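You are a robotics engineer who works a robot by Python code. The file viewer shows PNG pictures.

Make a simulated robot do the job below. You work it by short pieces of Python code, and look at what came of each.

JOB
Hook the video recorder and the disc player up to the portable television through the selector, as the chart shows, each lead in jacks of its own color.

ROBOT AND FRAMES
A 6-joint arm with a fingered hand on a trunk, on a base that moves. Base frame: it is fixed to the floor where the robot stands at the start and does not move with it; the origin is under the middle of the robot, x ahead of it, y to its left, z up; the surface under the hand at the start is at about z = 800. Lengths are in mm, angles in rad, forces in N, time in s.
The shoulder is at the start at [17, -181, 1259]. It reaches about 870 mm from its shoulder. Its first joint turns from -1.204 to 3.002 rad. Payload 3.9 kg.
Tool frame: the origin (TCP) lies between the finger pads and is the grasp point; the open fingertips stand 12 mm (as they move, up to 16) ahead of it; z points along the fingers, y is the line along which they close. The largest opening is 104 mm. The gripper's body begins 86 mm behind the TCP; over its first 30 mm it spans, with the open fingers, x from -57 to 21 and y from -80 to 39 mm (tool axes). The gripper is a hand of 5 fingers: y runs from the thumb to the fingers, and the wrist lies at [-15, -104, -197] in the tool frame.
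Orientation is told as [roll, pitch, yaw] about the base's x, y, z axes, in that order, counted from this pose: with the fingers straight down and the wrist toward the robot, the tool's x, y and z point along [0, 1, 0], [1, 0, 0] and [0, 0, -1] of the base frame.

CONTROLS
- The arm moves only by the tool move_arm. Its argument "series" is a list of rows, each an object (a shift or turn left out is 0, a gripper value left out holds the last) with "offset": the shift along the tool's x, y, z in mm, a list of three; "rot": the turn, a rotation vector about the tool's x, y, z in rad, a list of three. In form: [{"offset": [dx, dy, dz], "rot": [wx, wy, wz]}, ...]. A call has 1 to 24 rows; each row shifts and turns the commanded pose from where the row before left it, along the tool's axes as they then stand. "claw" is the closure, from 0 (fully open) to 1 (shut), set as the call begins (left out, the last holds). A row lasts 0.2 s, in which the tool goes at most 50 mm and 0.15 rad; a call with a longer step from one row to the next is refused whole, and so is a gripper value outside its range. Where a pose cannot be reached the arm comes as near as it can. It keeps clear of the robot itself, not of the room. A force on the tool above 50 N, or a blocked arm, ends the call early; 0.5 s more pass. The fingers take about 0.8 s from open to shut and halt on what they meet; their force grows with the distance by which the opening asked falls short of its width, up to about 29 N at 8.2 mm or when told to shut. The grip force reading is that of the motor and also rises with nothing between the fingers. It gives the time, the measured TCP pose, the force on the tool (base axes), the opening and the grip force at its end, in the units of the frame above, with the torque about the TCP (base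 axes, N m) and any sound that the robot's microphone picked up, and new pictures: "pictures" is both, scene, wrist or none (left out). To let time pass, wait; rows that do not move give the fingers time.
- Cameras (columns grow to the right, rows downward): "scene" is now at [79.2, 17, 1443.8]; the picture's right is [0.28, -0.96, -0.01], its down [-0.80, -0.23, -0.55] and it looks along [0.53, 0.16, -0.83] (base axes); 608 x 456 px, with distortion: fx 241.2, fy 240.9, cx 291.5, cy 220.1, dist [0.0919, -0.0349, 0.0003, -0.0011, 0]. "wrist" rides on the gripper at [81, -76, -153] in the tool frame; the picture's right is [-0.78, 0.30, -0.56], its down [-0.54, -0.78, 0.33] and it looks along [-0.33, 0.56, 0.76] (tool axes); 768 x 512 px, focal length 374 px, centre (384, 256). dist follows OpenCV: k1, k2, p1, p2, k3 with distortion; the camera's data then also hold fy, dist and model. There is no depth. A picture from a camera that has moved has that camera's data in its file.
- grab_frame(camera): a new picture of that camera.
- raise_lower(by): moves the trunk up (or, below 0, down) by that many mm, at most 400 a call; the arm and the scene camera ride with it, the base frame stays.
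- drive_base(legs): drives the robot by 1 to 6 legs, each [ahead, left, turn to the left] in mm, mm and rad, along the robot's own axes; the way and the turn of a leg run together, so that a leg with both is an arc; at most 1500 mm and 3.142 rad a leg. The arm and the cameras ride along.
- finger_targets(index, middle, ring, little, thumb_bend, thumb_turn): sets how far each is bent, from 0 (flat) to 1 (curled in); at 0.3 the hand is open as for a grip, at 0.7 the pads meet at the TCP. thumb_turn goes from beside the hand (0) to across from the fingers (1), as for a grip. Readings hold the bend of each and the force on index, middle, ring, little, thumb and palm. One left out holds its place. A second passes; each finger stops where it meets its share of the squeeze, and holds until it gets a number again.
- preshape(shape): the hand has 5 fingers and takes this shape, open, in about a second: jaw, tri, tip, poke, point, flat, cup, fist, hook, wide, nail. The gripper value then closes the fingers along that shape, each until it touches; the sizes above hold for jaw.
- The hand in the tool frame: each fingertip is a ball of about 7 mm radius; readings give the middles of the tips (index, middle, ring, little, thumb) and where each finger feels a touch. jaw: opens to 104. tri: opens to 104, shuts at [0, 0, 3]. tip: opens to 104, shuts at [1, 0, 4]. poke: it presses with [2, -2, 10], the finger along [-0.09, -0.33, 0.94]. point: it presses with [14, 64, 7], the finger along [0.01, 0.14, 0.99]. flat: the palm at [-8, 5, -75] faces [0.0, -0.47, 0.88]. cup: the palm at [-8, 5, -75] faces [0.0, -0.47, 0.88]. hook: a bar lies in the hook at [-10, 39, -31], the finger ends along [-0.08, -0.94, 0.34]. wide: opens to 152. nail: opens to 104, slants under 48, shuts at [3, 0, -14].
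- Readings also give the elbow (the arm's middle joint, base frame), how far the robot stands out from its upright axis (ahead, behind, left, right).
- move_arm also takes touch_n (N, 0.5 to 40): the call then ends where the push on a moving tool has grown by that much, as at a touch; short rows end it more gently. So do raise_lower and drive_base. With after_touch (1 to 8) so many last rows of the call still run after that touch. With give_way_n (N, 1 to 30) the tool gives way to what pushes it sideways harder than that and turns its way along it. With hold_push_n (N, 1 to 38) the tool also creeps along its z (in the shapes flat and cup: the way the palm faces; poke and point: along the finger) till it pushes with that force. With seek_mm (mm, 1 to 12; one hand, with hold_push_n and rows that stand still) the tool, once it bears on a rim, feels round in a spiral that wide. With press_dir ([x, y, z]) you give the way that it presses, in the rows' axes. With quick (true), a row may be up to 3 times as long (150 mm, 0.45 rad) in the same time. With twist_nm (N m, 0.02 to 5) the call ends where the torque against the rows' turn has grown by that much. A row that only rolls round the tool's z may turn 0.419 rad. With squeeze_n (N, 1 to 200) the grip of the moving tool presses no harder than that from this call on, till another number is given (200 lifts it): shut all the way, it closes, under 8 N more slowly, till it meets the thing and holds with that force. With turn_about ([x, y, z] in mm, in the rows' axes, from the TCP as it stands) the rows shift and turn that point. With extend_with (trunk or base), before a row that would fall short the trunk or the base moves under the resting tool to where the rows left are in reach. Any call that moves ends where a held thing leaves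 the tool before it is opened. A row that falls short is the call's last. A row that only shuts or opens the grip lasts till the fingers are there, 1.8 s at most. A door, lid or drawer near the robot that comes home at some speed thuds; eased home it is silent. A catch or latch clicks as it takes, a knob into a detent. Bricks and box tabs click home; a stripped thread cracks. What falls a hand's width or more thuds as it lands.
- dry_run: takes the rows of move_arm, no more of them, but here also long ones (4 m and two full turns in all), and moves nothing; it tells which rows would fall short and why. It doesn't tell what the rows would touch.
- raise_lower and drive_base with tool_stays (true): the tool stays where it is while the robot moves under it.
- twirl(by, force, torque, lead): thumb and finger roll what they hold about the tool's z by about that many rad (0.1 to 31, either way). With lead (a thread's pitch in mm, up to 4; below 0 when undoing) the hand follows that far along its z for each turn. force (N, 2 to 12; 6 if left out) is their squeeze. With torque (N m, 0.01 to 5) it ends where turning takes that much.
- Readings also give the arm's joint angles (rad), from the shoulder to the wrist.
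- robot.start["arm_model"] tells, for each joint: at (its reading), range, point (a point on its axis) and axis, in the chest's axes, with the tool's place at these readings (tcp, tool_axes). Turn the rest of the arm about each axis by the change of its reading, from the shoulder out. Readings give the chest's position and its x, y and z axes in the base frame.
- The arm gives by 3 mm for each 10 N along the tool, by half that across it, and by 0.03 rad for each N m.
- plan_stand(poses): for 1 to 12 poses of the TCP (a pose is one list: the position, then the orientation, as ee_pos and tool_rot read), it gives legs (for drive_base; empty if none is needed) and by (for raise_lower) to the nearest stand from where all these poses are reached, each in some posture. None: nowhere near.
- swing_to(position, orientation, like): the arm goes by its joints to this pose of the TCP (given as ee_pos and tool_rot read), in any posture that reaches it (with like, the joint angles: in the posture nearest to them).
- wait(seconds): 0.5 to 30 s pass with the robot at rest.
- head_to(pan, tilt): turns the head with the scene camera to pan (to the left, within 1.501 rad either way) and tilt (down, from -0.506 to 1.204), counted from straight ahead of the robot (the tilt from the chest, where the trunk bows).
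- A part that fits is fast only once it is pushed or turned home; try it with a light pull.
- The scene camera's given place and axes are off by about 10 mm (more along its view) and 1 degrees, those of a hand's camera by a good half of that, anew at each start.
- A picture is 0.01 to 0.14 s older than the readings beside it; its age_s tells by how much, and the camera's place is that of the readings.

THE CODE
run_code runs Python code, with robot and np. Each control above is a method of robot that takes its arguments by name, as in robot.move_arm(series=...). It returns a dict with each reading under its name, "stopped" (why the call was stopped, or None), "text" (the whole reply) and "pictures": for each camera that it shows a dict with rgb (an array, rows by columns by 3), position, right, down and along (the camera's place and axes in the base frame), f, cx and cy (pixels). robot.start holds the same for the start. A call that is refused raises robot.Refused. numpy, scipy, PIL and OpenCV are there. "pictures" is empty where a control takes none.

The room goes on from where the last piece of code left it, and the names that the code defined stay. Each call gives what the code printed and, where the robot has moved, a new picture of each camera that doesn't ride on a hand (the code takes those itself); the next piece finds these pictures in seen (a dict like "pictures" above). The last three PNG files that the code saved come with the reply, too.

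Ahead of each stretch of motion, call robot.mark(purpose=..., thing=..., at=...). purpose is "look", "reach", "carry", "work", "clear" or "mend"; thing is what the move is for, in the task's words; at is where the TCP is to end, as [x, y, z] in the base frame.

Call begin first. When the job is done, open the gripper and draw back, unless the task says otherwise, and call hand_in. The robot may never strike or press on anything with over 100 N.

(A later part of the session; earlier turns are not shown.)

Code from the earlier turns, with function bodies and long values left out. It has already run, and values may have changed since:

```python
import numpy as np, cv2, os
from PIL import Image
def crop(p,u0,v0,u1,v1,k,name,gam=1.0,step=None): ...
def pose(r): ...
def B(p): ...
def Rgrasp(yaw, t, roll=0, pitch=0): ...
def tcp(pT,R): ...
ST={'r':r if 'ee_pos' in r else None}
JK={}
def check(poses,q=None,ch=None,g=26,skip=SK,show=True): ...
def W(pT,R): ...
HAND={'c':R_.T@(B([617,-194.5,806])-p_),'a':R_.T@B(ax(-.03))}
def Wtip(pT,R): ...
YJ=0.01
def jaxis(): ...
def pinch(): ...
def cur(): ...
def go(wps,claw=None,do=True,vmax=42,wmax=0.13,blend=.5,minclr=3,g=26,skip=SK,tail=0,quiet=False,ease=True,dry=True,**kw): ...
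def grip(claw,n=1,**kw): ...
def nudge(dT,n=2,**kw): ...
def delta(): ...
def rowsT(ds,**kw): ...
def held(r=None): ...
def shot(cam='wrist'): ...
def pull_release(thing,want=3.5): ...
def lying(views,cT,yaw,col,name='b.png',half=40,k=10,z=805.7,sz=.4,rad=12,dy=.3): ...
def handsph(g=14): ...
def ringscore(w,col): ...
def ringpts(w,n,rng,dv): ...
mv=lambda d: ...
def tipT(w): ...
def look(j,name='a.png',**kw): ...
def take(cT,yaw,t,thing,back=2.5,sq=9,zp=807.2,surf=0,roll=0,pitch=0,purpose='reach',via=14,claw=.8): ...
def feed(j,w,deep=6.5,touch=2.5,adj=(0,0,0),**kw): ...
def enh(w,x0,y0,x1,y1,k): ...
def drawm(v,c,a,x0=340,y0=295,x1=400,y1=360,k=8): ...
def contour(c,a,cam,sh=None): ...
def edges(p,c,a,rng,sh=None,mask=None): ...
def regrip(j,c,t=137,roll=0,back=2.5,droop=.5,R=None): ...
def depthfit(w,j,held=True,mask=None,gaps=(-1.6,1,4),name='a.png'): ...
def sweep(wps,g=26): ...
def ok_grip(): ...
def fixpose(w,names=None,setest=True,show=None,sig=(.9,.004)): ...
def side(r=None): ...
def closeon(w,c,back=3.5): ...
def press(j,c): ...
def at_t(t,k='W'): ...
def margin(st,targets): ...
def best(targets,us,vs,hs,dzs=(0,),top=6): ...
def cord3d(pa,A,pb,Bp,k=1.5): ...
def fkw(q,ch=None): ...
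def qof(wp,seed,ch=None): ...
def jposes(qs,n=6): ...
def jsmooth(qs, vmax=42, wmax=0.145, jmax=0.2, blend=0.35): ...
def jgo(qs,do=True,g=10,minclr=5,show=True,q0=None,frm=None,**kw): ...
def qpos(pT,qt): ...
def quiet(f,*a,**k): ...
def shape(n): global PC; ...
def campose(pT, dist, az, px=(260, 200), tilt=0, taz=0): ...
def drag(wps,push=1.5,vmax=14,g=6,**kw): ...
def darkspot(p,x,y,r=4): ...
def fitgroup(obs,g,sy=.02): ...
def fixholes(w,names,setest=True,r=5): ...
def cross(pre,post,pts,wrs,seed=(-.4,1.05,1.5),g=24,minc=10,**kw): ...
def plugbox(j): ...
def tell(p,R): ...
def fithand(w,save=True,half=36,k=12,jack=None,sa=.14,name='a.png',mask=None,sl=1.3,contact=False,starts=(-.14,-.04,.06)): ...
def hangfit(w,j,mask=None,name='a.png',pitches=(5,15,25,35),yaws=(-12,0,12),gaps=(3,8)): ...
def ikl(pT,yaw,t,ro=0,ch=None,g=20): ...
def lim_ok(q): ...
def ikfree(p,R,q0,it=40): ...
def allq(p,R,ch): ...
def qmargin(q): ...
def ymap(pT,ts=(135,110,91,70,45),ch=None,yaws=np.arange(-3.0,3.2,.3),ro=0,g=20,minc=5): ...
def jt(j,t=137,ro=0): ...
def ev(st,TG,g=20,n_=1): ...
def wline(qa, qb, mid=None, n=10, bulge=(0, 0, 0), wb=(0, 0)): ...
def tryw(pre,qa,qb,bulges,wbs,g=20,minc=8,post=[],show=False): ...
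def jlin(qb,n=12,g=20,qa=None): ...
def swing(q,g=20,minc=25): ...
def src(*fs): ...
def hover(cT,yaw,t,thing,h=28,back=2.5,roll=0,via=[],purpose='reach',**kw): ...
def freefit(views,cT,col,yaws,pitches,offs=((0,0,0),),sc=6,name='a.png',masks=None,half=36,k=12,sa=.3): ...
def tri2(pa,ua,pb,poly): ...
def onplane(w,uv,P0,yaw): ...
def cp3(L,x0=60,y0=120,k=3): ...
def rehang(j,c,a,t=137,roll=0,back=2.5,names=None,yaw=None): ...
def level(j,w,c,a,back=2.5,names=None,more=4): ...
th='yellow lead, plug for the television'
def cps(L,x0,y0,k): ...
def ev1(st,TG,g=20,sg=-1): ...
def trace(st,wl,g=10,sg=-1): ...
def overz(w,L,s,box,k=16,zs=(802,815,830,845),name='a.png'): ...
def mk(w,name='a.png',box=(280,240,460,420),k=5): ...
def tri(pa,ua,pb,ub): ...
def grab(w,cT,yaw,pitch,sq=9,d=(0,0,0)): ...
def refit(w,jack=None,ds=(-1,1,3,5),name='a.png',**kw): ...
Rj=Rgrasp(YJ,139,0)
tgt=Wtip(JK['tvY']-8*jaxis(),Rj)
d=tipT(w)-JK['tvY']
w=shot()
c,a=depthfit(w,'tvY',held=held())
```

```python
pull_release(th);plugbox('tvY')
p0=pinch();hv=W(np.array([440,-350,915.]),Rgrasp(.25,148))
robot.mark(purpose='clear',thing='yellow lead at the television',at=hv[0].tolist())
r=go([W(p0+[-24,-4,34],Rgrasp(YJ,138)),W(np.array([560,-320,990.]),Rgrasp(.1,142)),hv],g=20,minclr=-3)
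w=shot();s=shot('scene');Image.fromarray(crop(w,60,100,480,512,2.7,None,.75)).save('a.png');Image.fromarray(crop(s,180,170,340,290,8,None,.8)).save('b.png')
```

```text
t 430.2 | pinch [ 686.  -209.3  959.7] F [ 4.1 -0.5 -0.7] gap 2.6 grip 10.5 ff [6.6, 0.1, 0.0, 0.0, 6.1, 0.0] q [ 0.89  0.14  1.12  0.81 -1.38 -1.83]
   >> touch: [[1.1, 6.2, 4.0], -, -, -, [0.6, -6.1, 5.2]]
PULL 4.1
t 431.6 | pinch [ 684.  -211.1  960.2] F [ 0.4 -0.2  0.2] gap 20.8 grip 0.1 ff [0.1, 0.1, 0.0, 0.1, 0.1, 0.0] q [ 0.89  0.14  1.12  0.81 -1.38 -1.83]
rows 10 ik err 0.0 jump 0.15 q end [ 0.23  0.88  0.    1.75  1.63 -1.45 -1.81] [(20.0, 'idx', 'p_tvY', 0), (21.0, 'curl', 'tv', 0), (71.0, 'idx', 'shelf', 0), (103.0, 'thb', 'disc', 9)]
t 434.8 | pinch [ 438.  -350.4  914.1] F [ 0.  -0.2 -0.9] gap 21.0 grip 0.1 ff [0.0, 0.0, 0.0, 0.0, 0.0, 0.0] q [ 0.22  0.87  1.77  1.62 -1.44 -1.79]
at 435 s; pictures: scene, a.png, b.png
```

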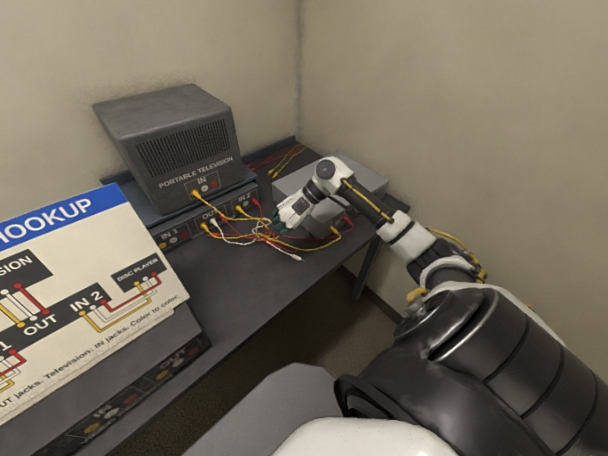

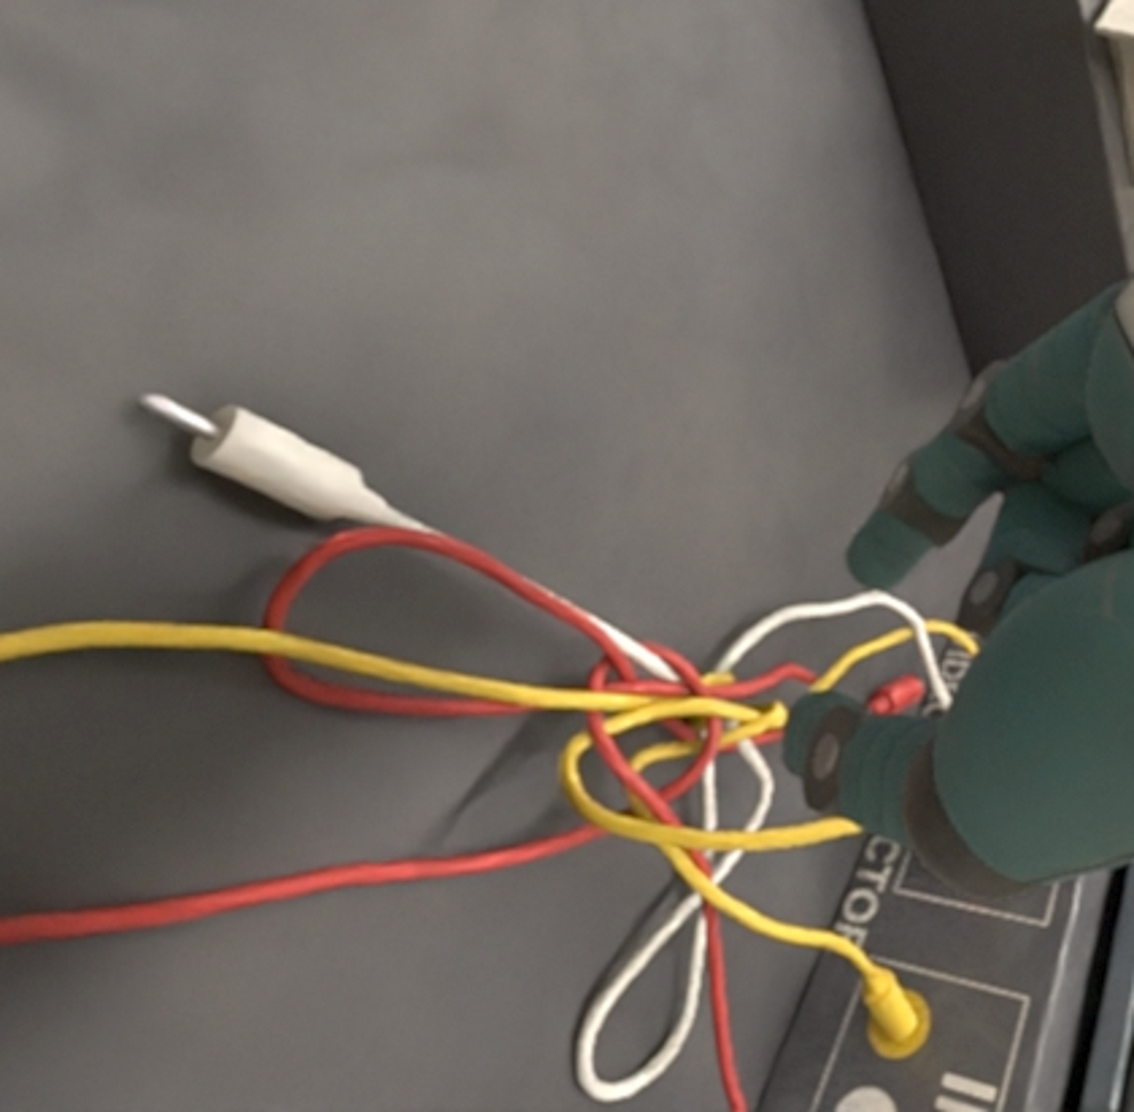

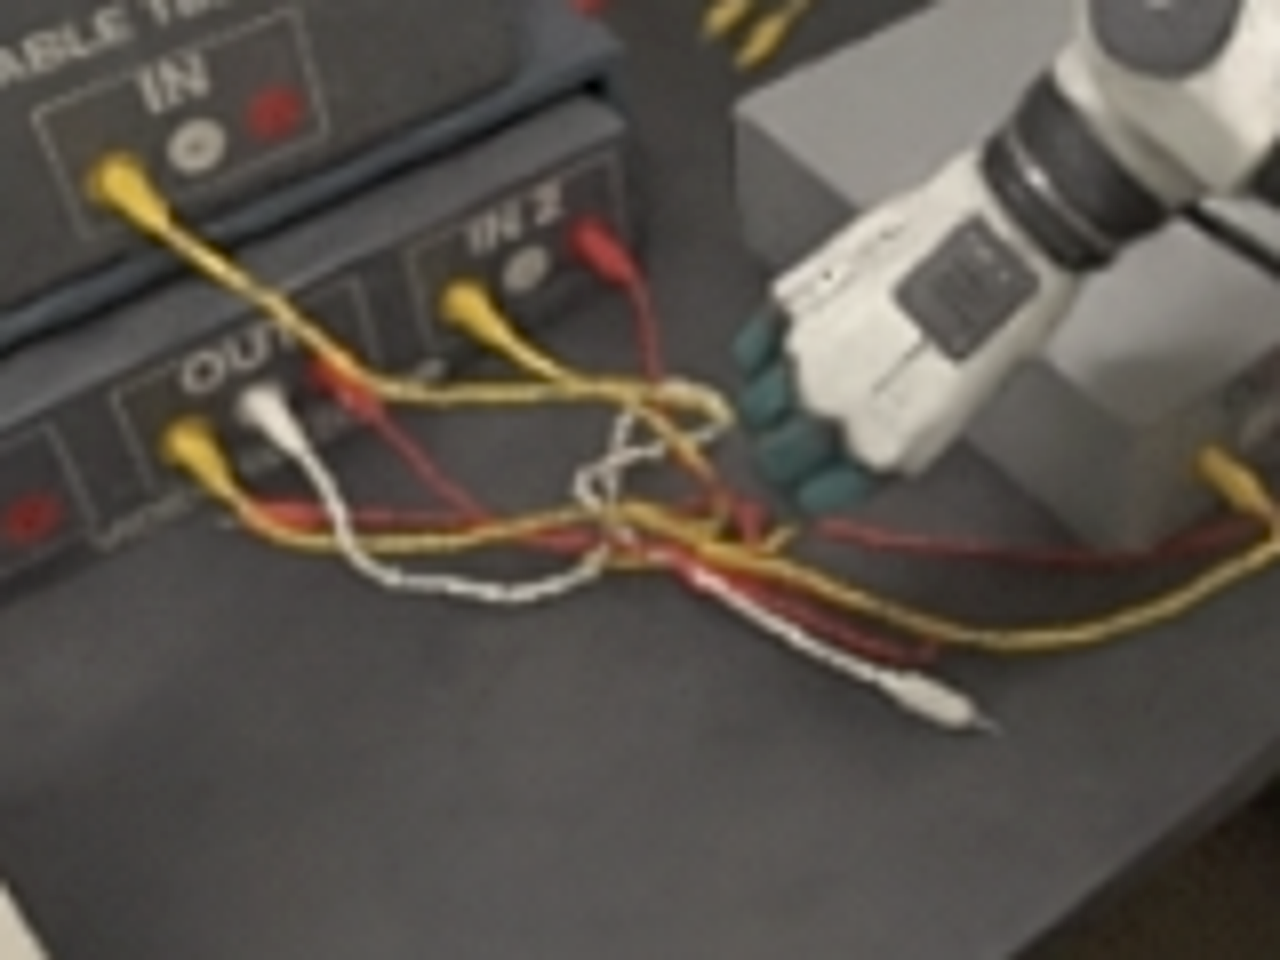

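```python
th='red lead, plug for the television'
overz(w,cps([(615,645),(570,610),(510,575),(450,548),(390,537),(330,548),(285,590)],60,100,2.7),s,(250,220,320,275),k=16,zs=(808,820,832,844),name='a.png')
overz(w,cps([(660,662),(610,630),(545,592),(420,528)],60,100,2.7),s,(250,220,320,275),k=16,zs=(802,810,818,826),name='b.png')
```

```text
[287. 339.] [[487.0, -324.0], [476.0, -332.0], [465.0, -341.0], [454.0, -349.0]]
[271. 326.] [[466.0, -330.0], [457.0, -338.0], [447.0, -347.0], [437.0, -355.0]]
[249. 313.] [[444.0, -339.0], [436.0, -347.0], [428.0, -355.0], [420.0, -362.0]]
[226. 303.] [[427.0, -349.0], [420.0, -356.0], [412.0, -363.0], [405.0, -370.0]]
[204. 299.] [[414.0, -359.0], [408.0, -365.0], [401.0, -372.0], [395.0, -378.0]]
[182. 303.] [[406.0, -371.0], [400.0, -376.0], [394.0, -382.0], [388.0, -388.0]]
[165. 318.] [[407.0, -383.0], [401.0, -388.0], [395.0, -393.0], [389.0, -398.0]]
[304. 345.] [[511.0, -309.0], [503.0, -315.0], [495.0, -321.0], [487.0, -327.0]]
[286. 333.] [[487.0, -318.0], [480.0, -324.0], [473.0, -330.0], [466.0, -336.0]]
[262. 319.] [[461.0, -330.0], [455.0, -335.0], [449.0, -340.0], [443.0, -346.0]]
[215. 295.] [[421.0, -349.0], [416.0, -353.0], [412.0, -358.0], [408.0, -362.0]]
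at 435 s; pictures: a.png, b.png
```

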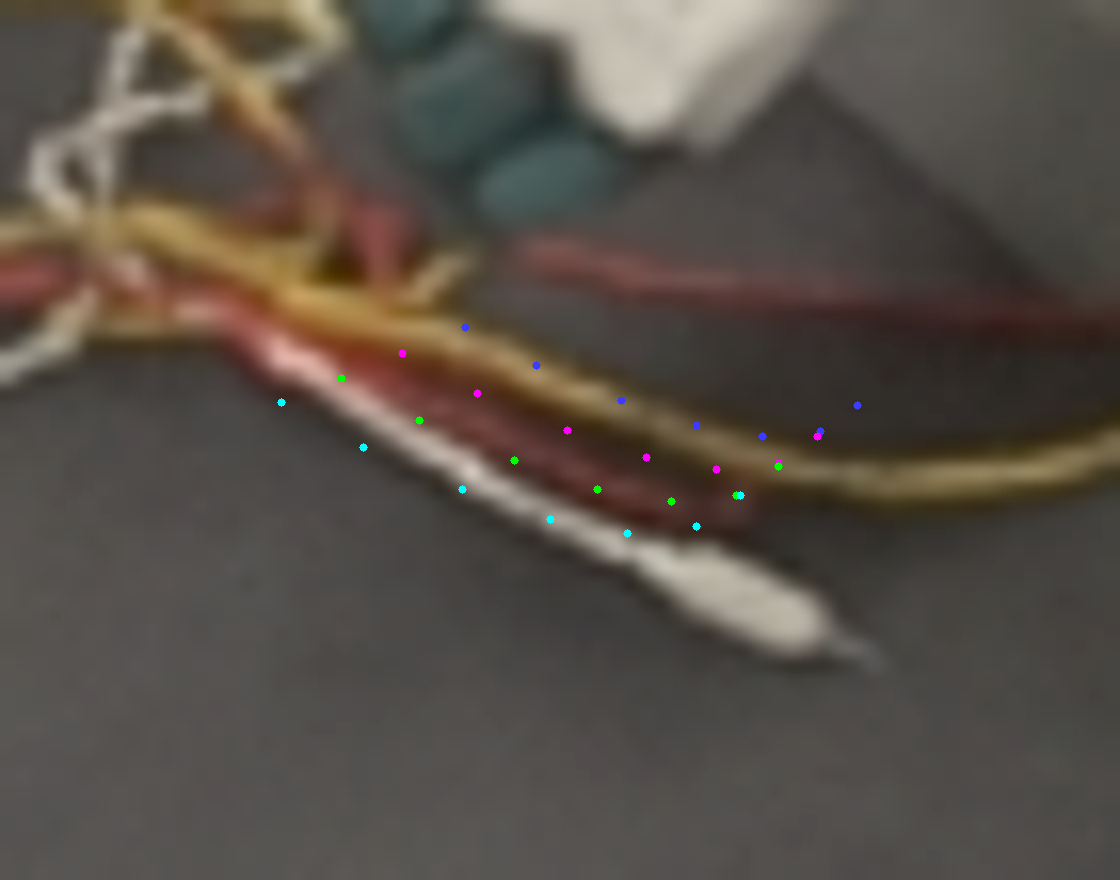

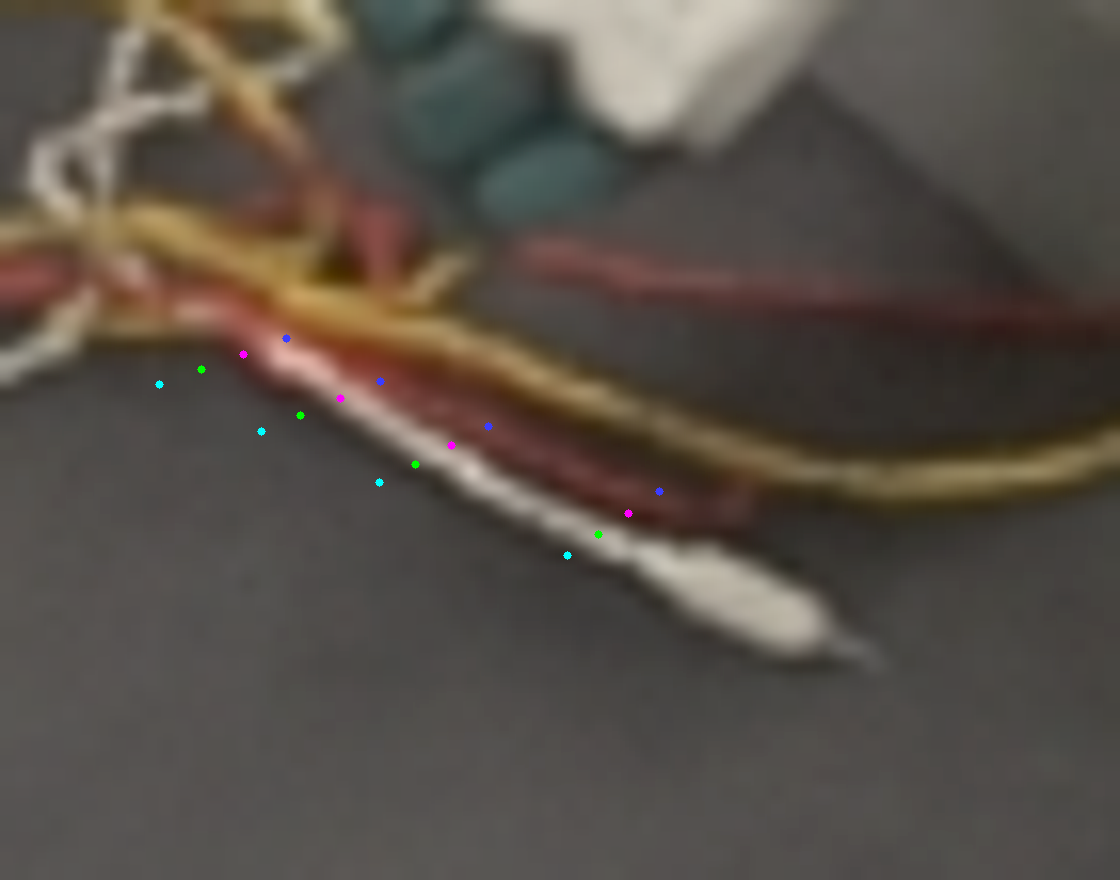

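```python
Rg=Rgrasp(.38,146,0);gp=np.array([432,-349.5,817.5])
robot.mark(purpose='reach',thing=th+', slack loop',at=tcp(gp,Rg).tolist())
r=go([W(gp+[-2,-1,30],Rg),W(gp,Rg)],claw=.83,g=18,vmax=22,tail=1)
w=shot();mk(w)
```

```text
rows 7 ik err 0.0 jump 0.08 q end [ 0.23  0.69  0.    1.49  1.51 -1.52 -2.17] [(39.0, 'flange', 'disc', 6), (51.0, 'cam', 'p_dY', 6), (64.0, 'palm', 'table', 6)]
t 436.7 | pinch [ 431.1 -350.5  818.8] F [ 0.6 -0.4 -0.4] gap 15.2 grip 0.0 ff [0.1, 0.0, 0.0, 0.0, 0.1, 0.0] q [ 0.22  0.7   1.53  1.5  -1.51 -2.14]
at 437 s; pictures: scene, a.png
```

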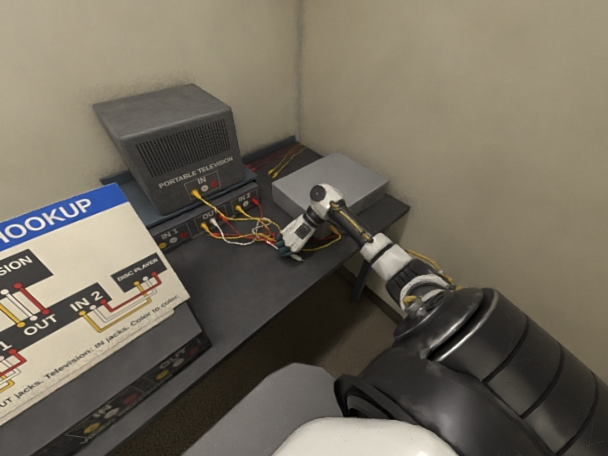

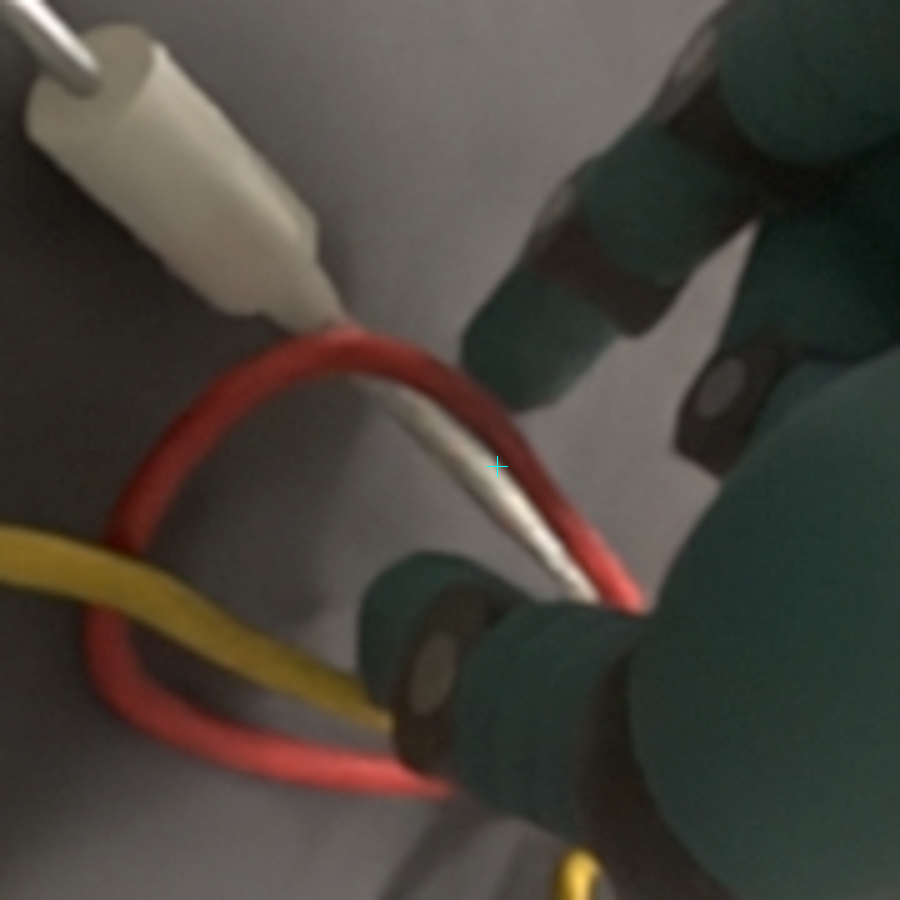

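```python
ST['est']=pose(ST['r'])
r=rowsT([[0,0,-1.5],[0,0,0],[0,0,0]],claw=1.0,squeeze_n=12)
robot.mark(purpose='work',thing=th+', draw its end out of the tangle',at=tcp(np.array([345,-320,880.]),Rgrasp(.3,146)).tolist())
r=go([W(np.array([424,-348,852.]),Rgrasp(.36,146))],g=4,vmax=14,quiet=True)
w=shot();mk(w,box=(220,220,460,440),k=4)
```

```text
t 437.8 | pinch [ 432.2 -348.8  816. ] F [-0.5 -0.3  0.3] gap 0.0 grip 8.4 ff [0.0, 0.1, 0.0, 0.1, 0.1, 0.0] q [ 0.22  0.7   1.53  1.5  -1.51 -2.15]
t 439.3 | pinch [ 424.3 -346.4  850.4] F [-0.3 -0.3 -1.5] gap 0.0 grip 12.0 ff [0.0, 0.0, 0.1, 0.0, 0.1, 0.0] q [ 0.18  0.78  1.65  1.59 -1.48 -2.05]
at 439 s; pictures: scene, a.png
```

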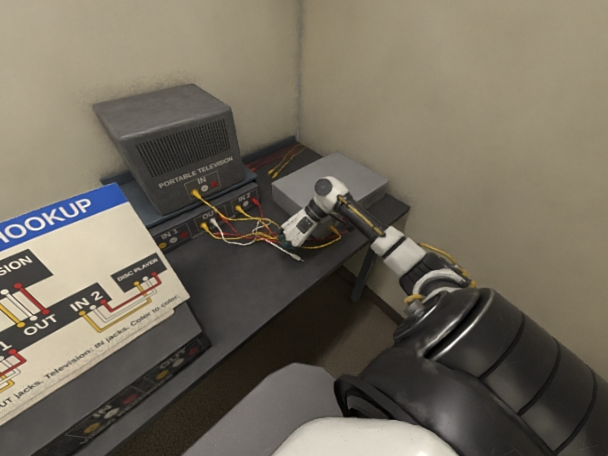

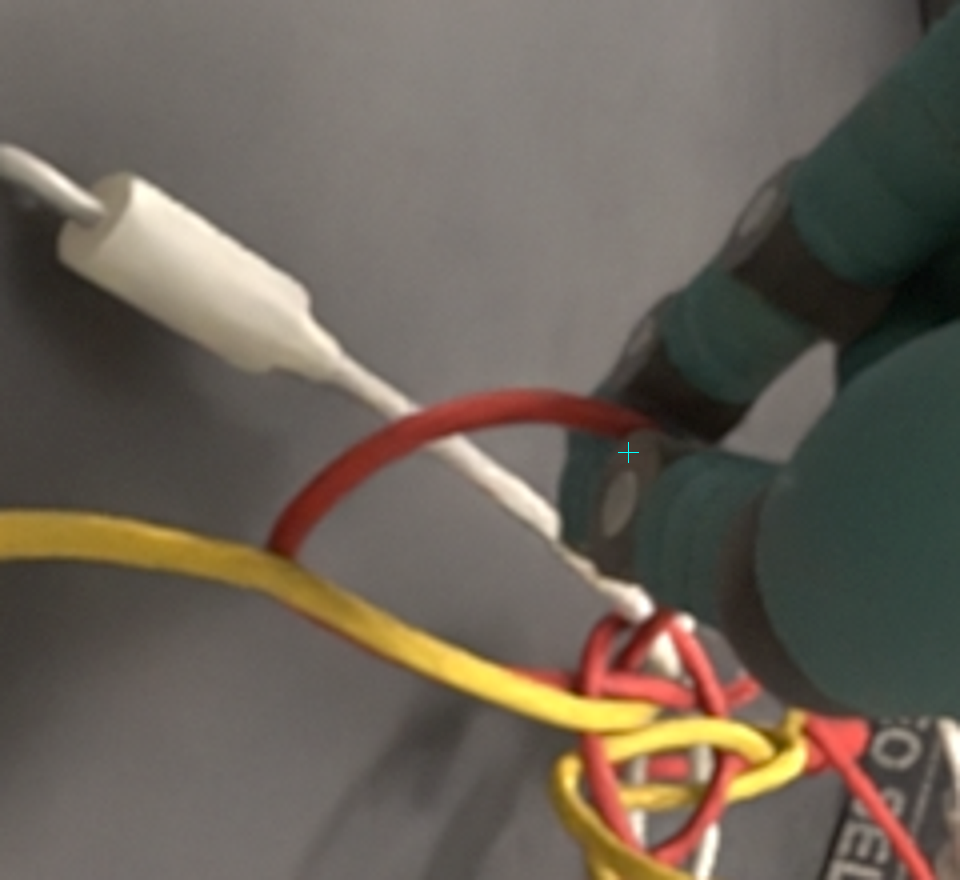

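```python
r=go([W(np.array([405,-336,880.]),Rgrasp(.35,146)),W(np.array([342,-298,898.]),Rgrasp(.33,146))],g=4,vmax=12,touch_n=4.5,ease=False)
w=shot();s=shot('scene');Image.fromarray(crop(w,200,250,480,512,4,None,.7)).save('a.png');Image.fromarray(crop(s,180,170,340,290,8,None,.8)).save('b.png')
```

```text
rows 10 ik err 0.0 jump 0.1 q end [-0.3   1.31  0.    2.12  1.9  -0.87 -1.9 ] [(76.0, 'flange', 'disc', 0), (96.0, 'cam', 'p_dY', 0), (107.0, 'palm', 'table', 0)]
t 444.2 | pinch [ 343.1 -298.9  898.4] F [ 3.2 -0.2 -1.4] gap 0.0 grip 11.8 ff [0.0, 0.0, 0.0, 0.0, 0.0, 0.0] q [-0.28  1.29  2.13  1.89 -0.9  -1.88]
at 444 s; pictures: scene, a.png, b.png
```

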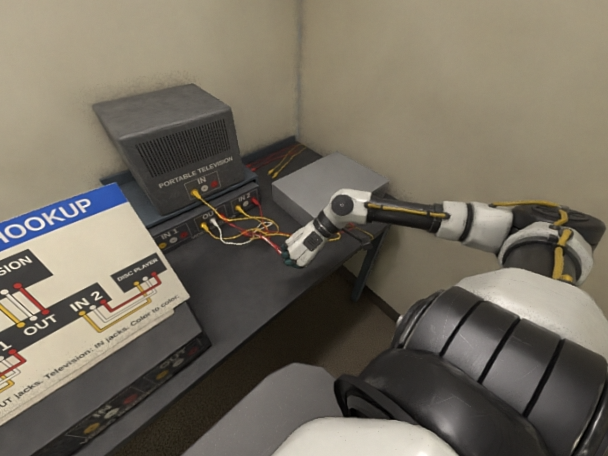

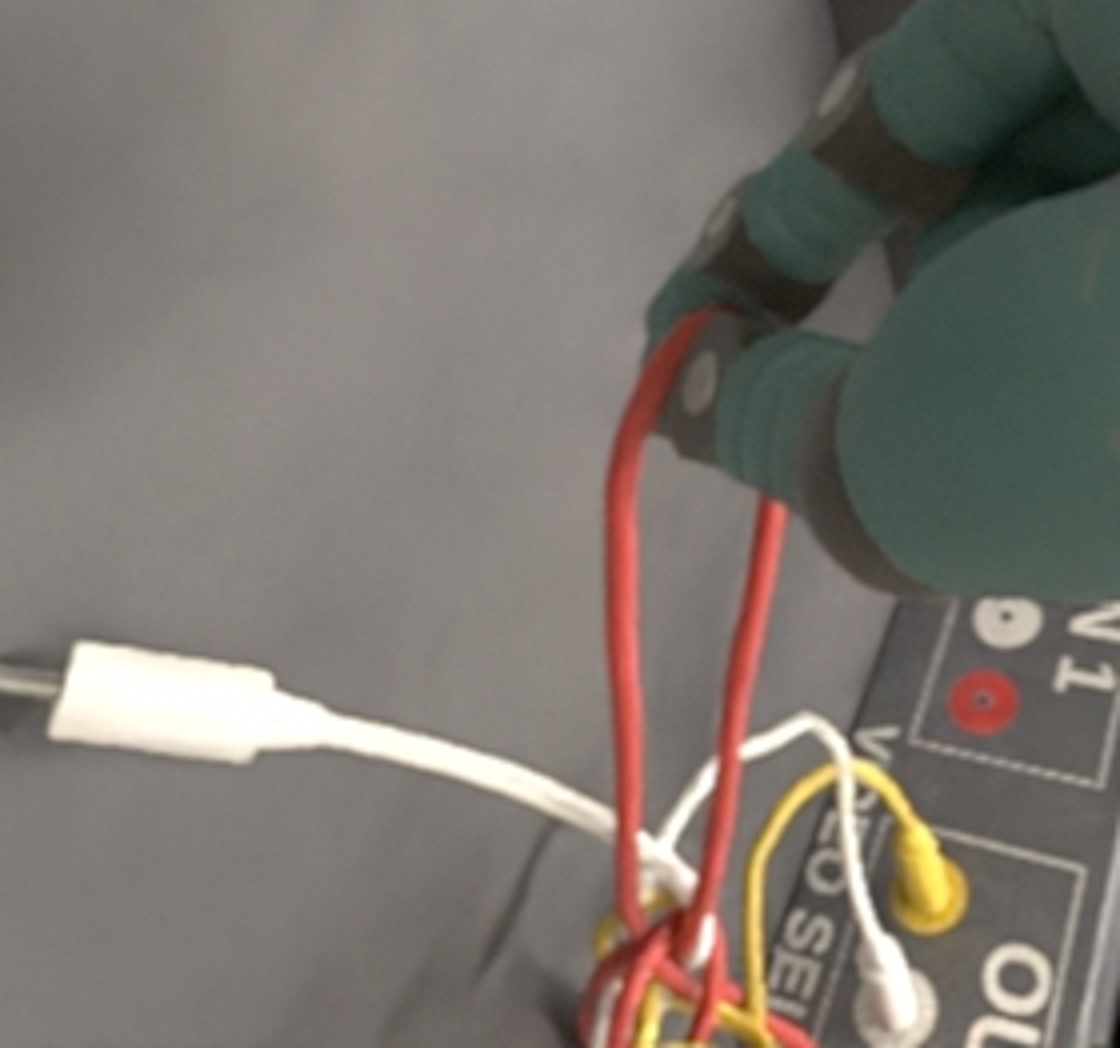

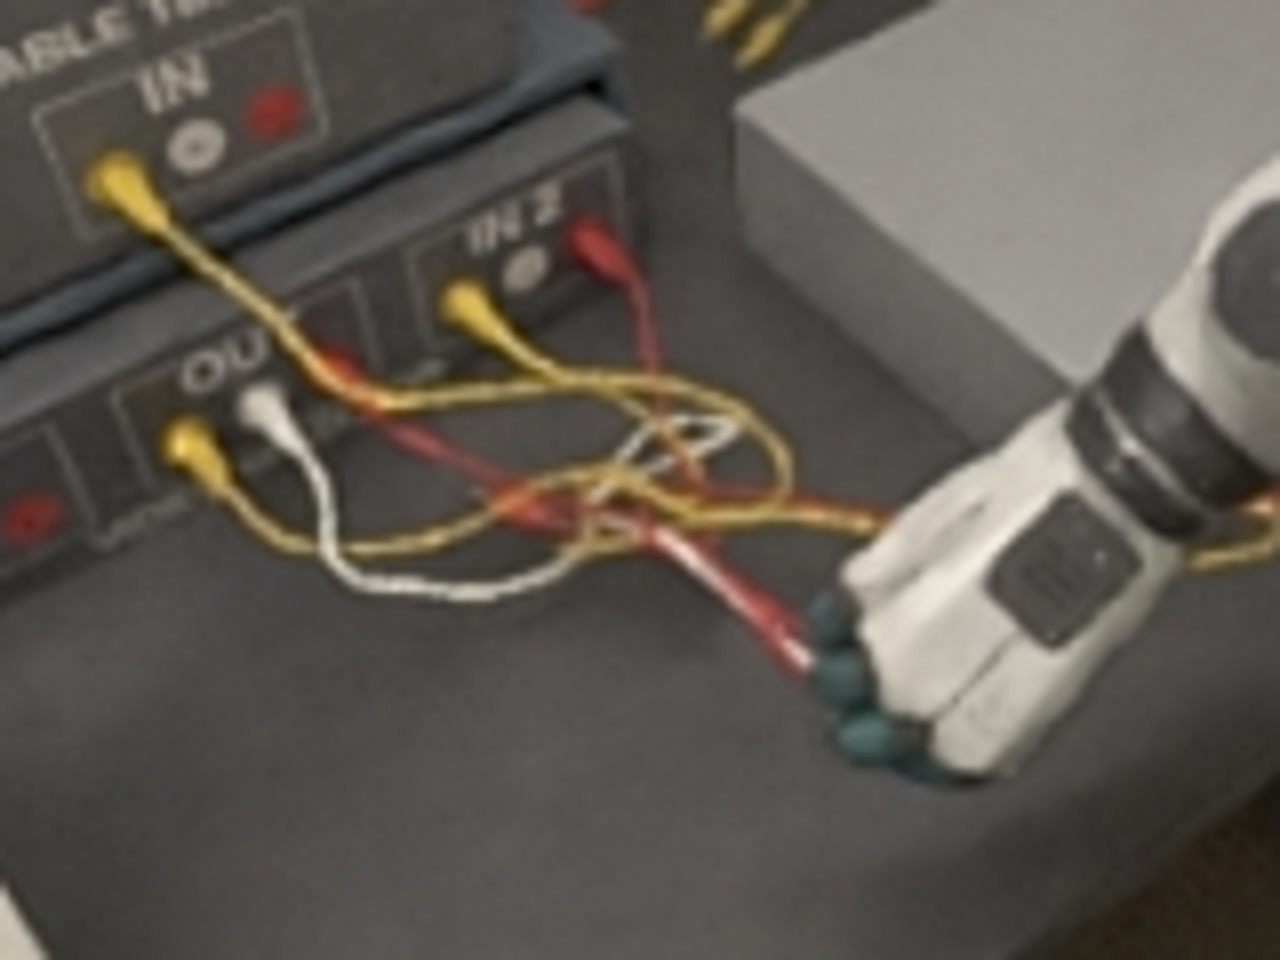

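```python
ST['est']=pose(ST['r'])
robot.mark(purpose='work',thing=th+', second pull',at=tcp(np.array([450,-310,880.]),Rgrasp(0,148)).tolist())
r=go([W(np.array([372,-268,836.]),Rgrasp(.15,146))],g=4,vmax=22,quiet=True)
grip(.8)
r=go([W(np.array([368,-268,880.]),Rgrasp(.15,146)),W(np.array([440,-335,905.]),Rgrasp(.2,148))],g=20,vmax=30)
w=shot();s=shot('scene');Image.fromarray(crop(w,60,100,480,512,2.7,None,.75)).save('a.png');Image.fromarray(crop(s,220,200,320,290,11,None,.8)).save('b.png')
```

```text
t 446.2 | pinch [ 370.7 -267.   835.8] F [ 0.  -0.2 -0.8] gap 0.0 grip 12.3 ff [0.1, 0.1, 0.0, 0.0, 0.0, 0.0] q [-0.16  0.74  2.08  1.34 -1.15 -1.66]
t 447.3 | pinch [ 370.7 -267.   835.9] F [ 1.5  0.2 -0.8] gap 23.0 grip 0.1 ff [0.0, 0.0, 0.1, 0.0, 0.0, 0.0] q [-0.16  0.74  2.08  1.34 -1.15 -1.66]
rows 7 ik err 0.0 jump 0.1 q end [ 0.19  0.83  0.    1.8   1.55 -1.4  -1.74] [(96.0, 'palm', 'table', 0), (111.0, 'thb', 'disc', 6), (149.0, 'cam', 'p_dY', 6), (177.0, 'curl', 'chart', 0)]
t 449.1 | pinch [ 440.6 -336.4  905.6] F [-0.2  0.1  0.1] gap 23.0 grip 0.1 ff [0.0, 0.0, 0.0, 0.0, 0.0, 0.0] q [ 0.18  0.84  1.83  1.55 -1.39 -1.72]
at 449 s; pictures: scene, a.png, b.png
```

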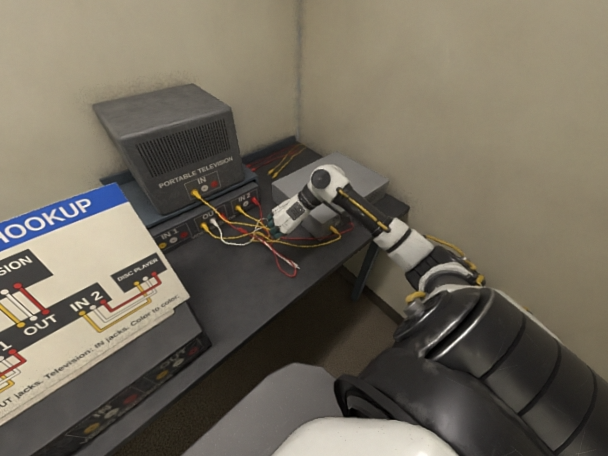

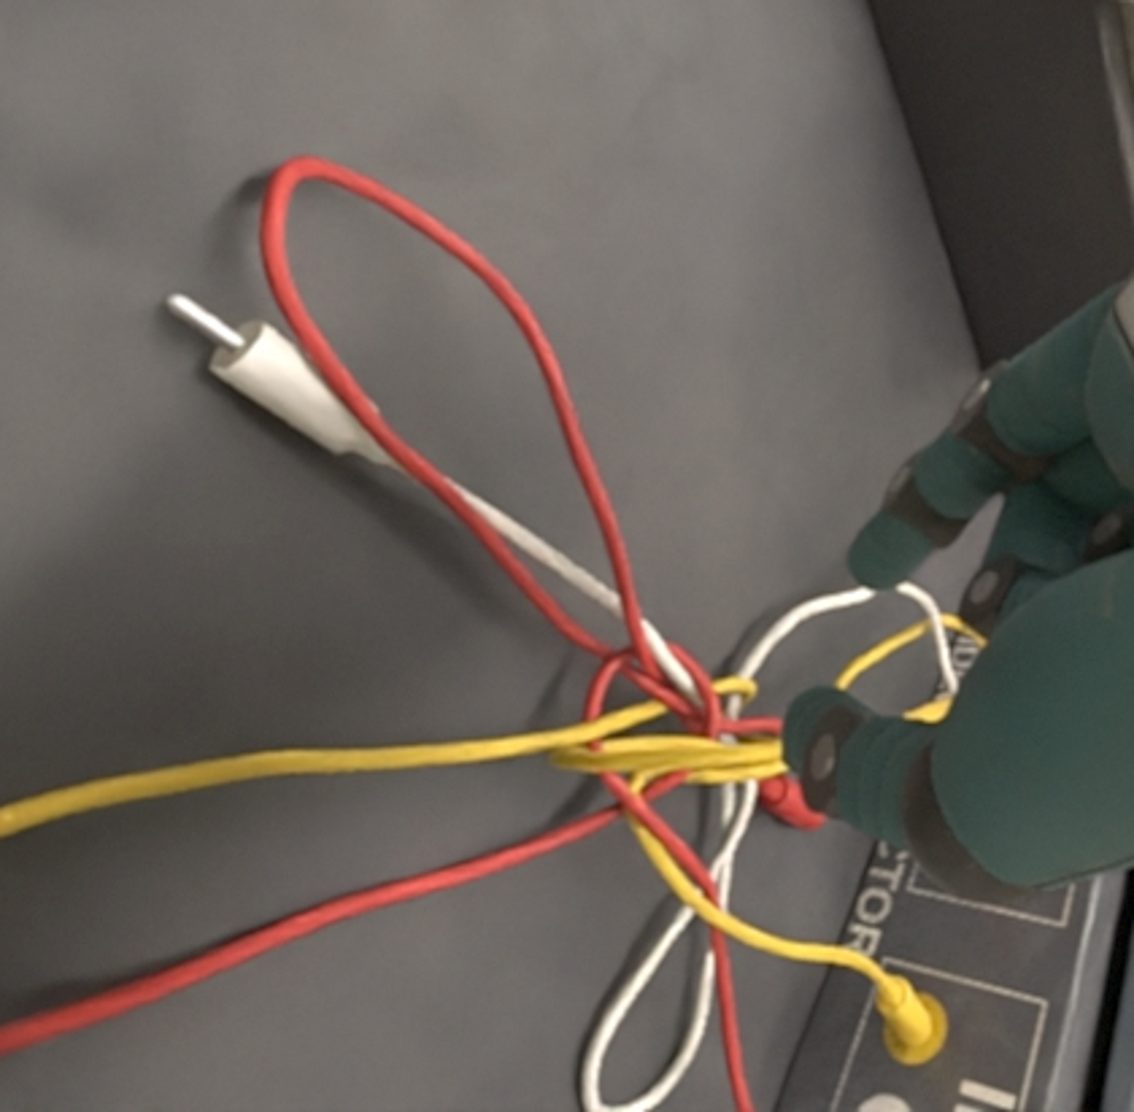

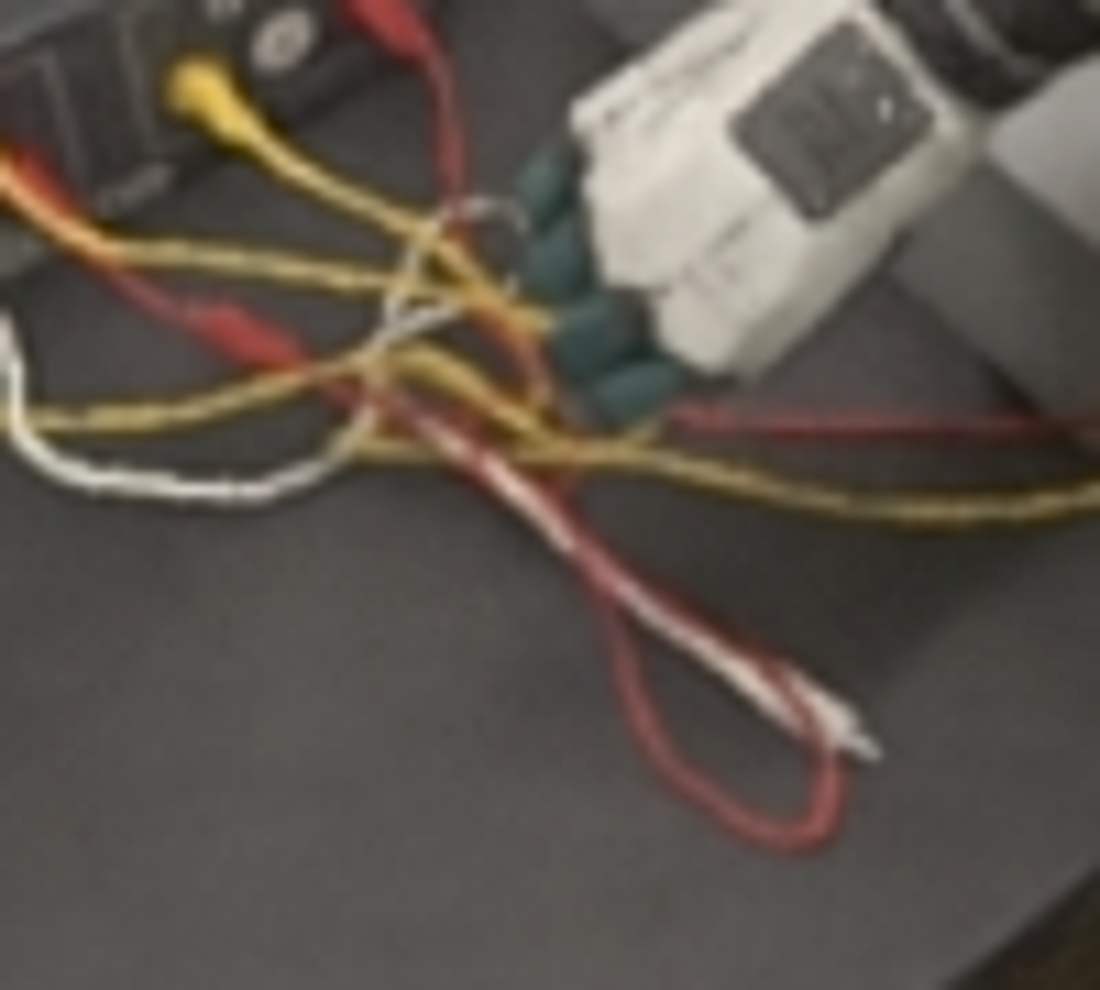

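```python
import time
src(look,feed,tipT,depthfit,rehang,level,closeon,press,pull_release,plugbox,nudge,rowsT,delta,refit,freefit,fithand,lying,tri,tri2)
w=shot('wrist');s=shot('scene')
crop(w,0,0,768,512,1.6,'a.png',.8);crop(s,0,0,608,456,2,'b.png',.8);crop(w,60,100,480,512,2.7,'c.png',.8)
```

```text
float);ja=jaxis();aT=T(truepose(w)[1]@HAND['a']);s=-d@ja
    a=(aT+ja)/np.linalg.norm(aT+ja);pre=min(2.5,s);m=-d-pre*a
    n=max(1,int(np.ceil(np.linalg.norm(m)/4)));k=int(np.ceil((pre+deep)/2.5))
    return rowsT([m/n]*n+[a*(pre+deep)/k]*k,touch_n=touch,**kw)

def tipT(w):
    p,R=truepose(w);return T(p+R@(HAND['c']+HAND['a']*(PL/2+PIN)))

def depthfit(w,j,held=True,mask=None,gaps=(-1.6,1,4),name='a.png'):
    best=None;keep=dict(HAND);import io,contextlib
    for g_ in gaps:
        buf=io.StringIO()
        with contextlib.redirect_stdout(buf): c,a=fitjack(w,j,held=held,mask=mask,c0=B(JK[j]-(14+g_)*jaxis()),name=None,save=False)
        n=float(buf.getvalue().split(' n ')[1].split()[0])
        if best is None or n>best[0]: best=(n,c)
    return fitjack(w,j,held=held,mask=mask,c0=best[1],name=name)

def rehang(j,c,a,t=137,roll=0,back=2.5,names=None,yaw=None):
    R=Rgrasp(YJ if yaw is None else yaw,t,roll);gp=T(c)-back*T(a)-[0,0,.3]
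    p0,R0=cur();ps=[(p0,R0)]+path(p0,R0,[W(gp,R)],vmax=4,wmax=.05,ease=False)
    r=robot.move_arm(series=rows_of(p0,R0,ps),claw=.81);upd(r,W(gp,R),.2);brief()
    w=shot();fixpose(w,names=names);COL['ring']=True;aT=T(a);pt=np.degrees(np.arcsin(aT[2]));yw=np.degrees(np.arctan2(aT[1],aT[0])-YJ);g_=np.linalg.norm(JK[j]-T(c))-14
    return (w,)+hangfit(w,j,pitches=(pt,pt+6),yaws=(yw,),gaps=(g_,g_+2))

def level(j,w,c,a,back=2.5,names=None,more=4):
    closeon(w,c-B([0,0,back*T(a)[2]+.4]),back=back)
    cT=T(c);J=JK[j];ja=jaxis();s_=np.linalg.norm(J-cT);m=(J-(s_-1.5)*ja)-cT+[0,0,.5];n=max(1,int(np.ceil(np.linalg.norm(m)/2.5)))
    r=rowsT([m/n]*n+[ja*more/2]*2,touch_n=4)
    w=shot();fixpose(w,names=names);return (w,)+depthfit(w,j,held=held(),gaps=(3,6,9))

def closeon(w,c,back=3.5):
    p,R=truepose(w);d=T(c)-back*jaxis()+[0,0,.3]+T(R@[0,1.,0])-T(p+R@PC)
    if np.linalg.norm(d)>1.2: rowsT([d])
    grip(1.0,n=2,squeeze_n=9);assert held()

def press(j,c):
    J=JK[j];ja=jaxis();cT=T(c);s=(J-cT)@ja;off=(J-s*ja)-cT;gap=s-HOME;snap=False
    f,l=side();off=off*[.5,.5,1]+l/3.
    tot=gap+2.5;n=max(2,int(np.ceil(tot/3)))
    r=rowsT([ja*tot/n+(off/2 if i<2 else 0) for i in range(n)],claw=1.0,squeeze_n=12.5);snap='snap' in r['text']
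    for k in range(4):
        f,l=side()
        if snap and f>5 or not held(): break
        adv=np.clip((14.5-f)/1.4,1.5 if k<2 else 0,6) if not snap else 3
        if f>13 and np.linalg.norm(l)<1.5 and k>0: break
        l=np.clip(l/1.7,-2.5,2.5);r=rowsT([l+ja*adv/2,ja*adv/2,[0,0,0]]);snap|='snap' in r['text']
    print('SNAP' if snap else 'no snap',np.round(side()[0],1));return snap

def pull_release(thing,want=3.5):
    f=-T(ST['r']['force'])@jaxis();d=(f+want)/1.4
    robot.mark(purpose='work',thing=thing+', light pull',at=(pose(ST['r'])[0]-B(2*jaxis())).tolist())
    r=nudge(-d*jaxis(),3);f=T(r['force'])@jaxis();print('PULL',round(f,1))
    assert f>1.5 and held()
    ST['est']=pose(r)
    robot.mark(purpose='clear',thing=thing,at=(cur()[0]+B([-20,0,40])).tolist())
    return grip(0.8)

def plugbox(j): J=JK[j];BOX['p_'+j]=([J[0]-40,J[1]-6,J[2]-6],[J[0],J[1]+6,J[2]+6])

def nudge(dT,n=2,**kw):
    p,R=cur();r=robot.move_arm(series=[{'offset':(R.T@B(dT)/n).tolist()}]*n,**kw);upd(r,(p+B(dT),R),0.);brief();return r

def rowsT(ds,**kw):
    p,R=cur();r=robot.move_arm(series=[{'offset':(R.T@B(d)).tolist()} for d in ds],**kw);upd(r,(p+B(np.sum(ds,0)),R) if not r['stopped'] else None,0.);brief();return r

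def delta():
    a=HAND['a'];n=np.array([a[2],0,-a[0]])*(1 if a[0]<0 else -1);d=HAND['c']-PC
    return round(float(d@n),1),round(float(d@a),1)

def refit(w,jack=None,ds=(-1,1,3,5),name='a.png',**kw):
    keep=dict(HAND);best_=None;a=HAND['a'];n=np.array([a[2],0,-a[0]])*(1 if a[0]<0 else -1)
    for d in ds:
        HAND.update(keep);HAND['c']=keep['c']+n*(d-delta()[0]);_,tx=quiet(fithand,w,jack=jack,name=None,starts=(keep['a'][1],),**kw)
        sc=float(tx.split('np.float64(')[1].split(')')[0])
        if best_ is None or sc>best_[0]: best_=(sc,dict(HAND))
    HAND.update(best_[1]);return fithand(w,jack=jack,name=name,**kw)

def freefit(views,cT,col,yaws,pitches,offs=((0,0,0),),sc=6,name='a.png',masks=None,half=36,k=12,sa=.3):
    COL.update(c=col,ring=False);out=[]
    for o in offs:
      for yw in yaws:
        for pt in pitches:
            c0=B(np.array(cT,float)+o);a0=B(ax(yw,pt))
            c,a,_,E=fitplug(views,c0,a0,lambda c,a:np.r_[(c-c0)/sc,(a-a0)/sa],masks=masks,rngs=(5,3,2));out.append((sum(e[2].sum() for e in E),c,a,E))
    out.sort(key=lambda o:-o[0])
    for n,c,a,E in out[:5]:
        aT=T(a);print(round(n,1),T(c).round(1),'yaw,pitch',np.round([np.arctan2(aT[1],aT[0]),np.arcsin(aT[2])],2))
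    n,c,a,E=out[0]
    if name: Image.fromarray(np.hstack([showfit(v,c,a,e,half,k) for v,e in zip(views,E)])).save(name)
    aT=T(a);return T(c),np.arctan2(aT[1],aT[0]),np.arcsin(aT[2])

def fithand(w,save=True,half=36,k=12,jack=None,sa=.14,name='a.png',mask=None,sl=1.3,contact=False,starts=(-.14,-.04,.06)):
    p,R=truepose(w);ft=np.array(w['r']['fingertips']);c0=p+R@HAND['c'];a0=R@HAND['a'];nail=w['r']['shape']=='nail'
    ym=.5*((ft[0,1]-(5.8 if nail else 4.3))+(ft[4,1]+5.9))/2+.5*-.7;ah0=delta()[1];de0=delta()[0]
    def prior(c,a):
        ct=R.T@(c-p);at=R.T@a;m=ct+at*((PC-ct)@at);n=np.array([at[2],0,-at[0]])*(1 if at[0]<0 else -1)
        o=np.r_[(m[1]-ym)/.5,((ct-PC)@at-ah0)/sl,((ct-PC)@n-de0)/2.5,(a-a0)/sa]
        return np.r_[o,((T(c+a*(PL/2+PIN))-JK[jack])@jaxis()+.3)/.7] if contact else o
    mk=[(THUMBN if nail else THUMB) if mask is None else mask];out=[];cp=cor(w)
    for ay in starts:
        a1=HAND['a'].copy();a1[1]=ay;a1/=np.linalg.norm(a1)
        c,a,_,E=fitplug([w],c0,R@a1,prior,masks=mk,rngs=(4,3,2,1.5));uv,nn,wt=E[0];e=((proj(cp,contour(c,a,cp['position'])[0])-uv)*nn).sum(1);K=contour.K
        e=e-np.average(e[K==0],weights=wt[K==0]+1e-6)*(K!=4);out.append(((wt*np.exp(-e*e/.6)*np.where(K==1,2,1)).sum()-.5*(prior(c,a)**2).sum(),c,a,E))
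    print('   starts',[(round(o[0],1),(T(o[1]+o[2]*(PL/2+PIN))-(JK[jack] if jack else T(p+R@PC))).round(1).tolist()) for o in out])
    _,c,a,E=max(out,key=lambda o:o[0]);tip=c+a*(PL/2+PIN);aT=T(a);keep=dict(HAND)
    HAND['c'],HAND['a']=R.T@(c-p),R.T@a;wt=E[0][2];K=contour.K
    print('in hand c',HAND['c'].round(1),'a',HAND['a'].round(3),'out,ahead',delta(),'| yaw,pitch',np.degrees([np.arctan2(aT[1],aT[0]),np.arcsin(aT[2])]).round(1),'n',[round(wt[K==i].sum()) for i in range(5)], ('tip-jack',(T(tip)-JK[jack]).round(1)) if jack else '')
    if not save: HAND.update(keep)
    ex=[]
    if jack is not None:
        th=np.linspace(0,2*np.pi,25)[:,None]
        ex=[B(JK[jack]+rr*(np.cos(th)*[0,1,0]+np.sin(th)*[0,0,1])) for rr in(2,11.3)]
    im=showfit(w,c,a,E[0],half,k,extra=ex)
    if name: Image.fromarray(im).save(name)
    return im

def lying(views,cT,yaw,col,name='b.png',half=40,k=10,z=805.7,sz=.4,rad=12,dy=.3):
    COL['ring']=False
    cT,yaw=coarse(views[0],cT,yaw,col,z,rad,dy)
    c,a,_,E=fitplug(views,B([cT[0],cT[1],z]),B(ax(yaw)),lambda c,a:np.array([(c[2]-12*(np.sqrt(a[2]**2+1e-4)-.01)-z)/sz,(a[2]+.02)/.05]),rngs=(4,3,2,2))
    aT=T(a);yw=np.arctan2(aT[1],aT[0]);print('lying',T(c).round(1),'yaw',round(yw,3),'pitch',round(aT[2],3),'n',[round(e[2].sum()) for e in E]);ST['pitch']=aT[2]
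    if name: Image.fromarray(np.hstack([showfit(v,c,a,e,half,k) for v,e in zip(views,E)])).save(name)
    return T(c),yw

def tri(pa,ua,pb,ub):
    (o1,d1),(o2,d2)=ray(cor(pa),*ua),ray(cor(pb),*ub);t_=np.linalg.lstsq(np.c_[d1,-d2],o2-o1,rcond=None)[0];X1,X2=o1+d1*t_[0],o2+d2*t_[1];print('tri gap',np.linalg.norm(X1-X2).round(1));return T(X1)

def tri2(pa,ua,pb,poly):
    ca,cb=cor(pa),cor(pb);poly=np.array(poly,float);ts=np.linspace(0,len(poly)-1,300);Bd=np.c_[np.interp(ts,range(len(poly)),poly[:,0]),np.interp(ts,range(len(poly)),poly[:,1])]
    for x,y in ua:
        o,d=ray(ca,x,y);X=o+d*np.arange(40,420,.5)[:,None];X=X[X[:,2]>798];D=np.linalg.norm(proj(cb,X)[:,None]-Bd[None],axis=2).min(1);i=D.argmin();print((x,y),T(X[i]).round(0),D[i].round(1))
at 449 s; pictures: a.png, b.png, c.png
```

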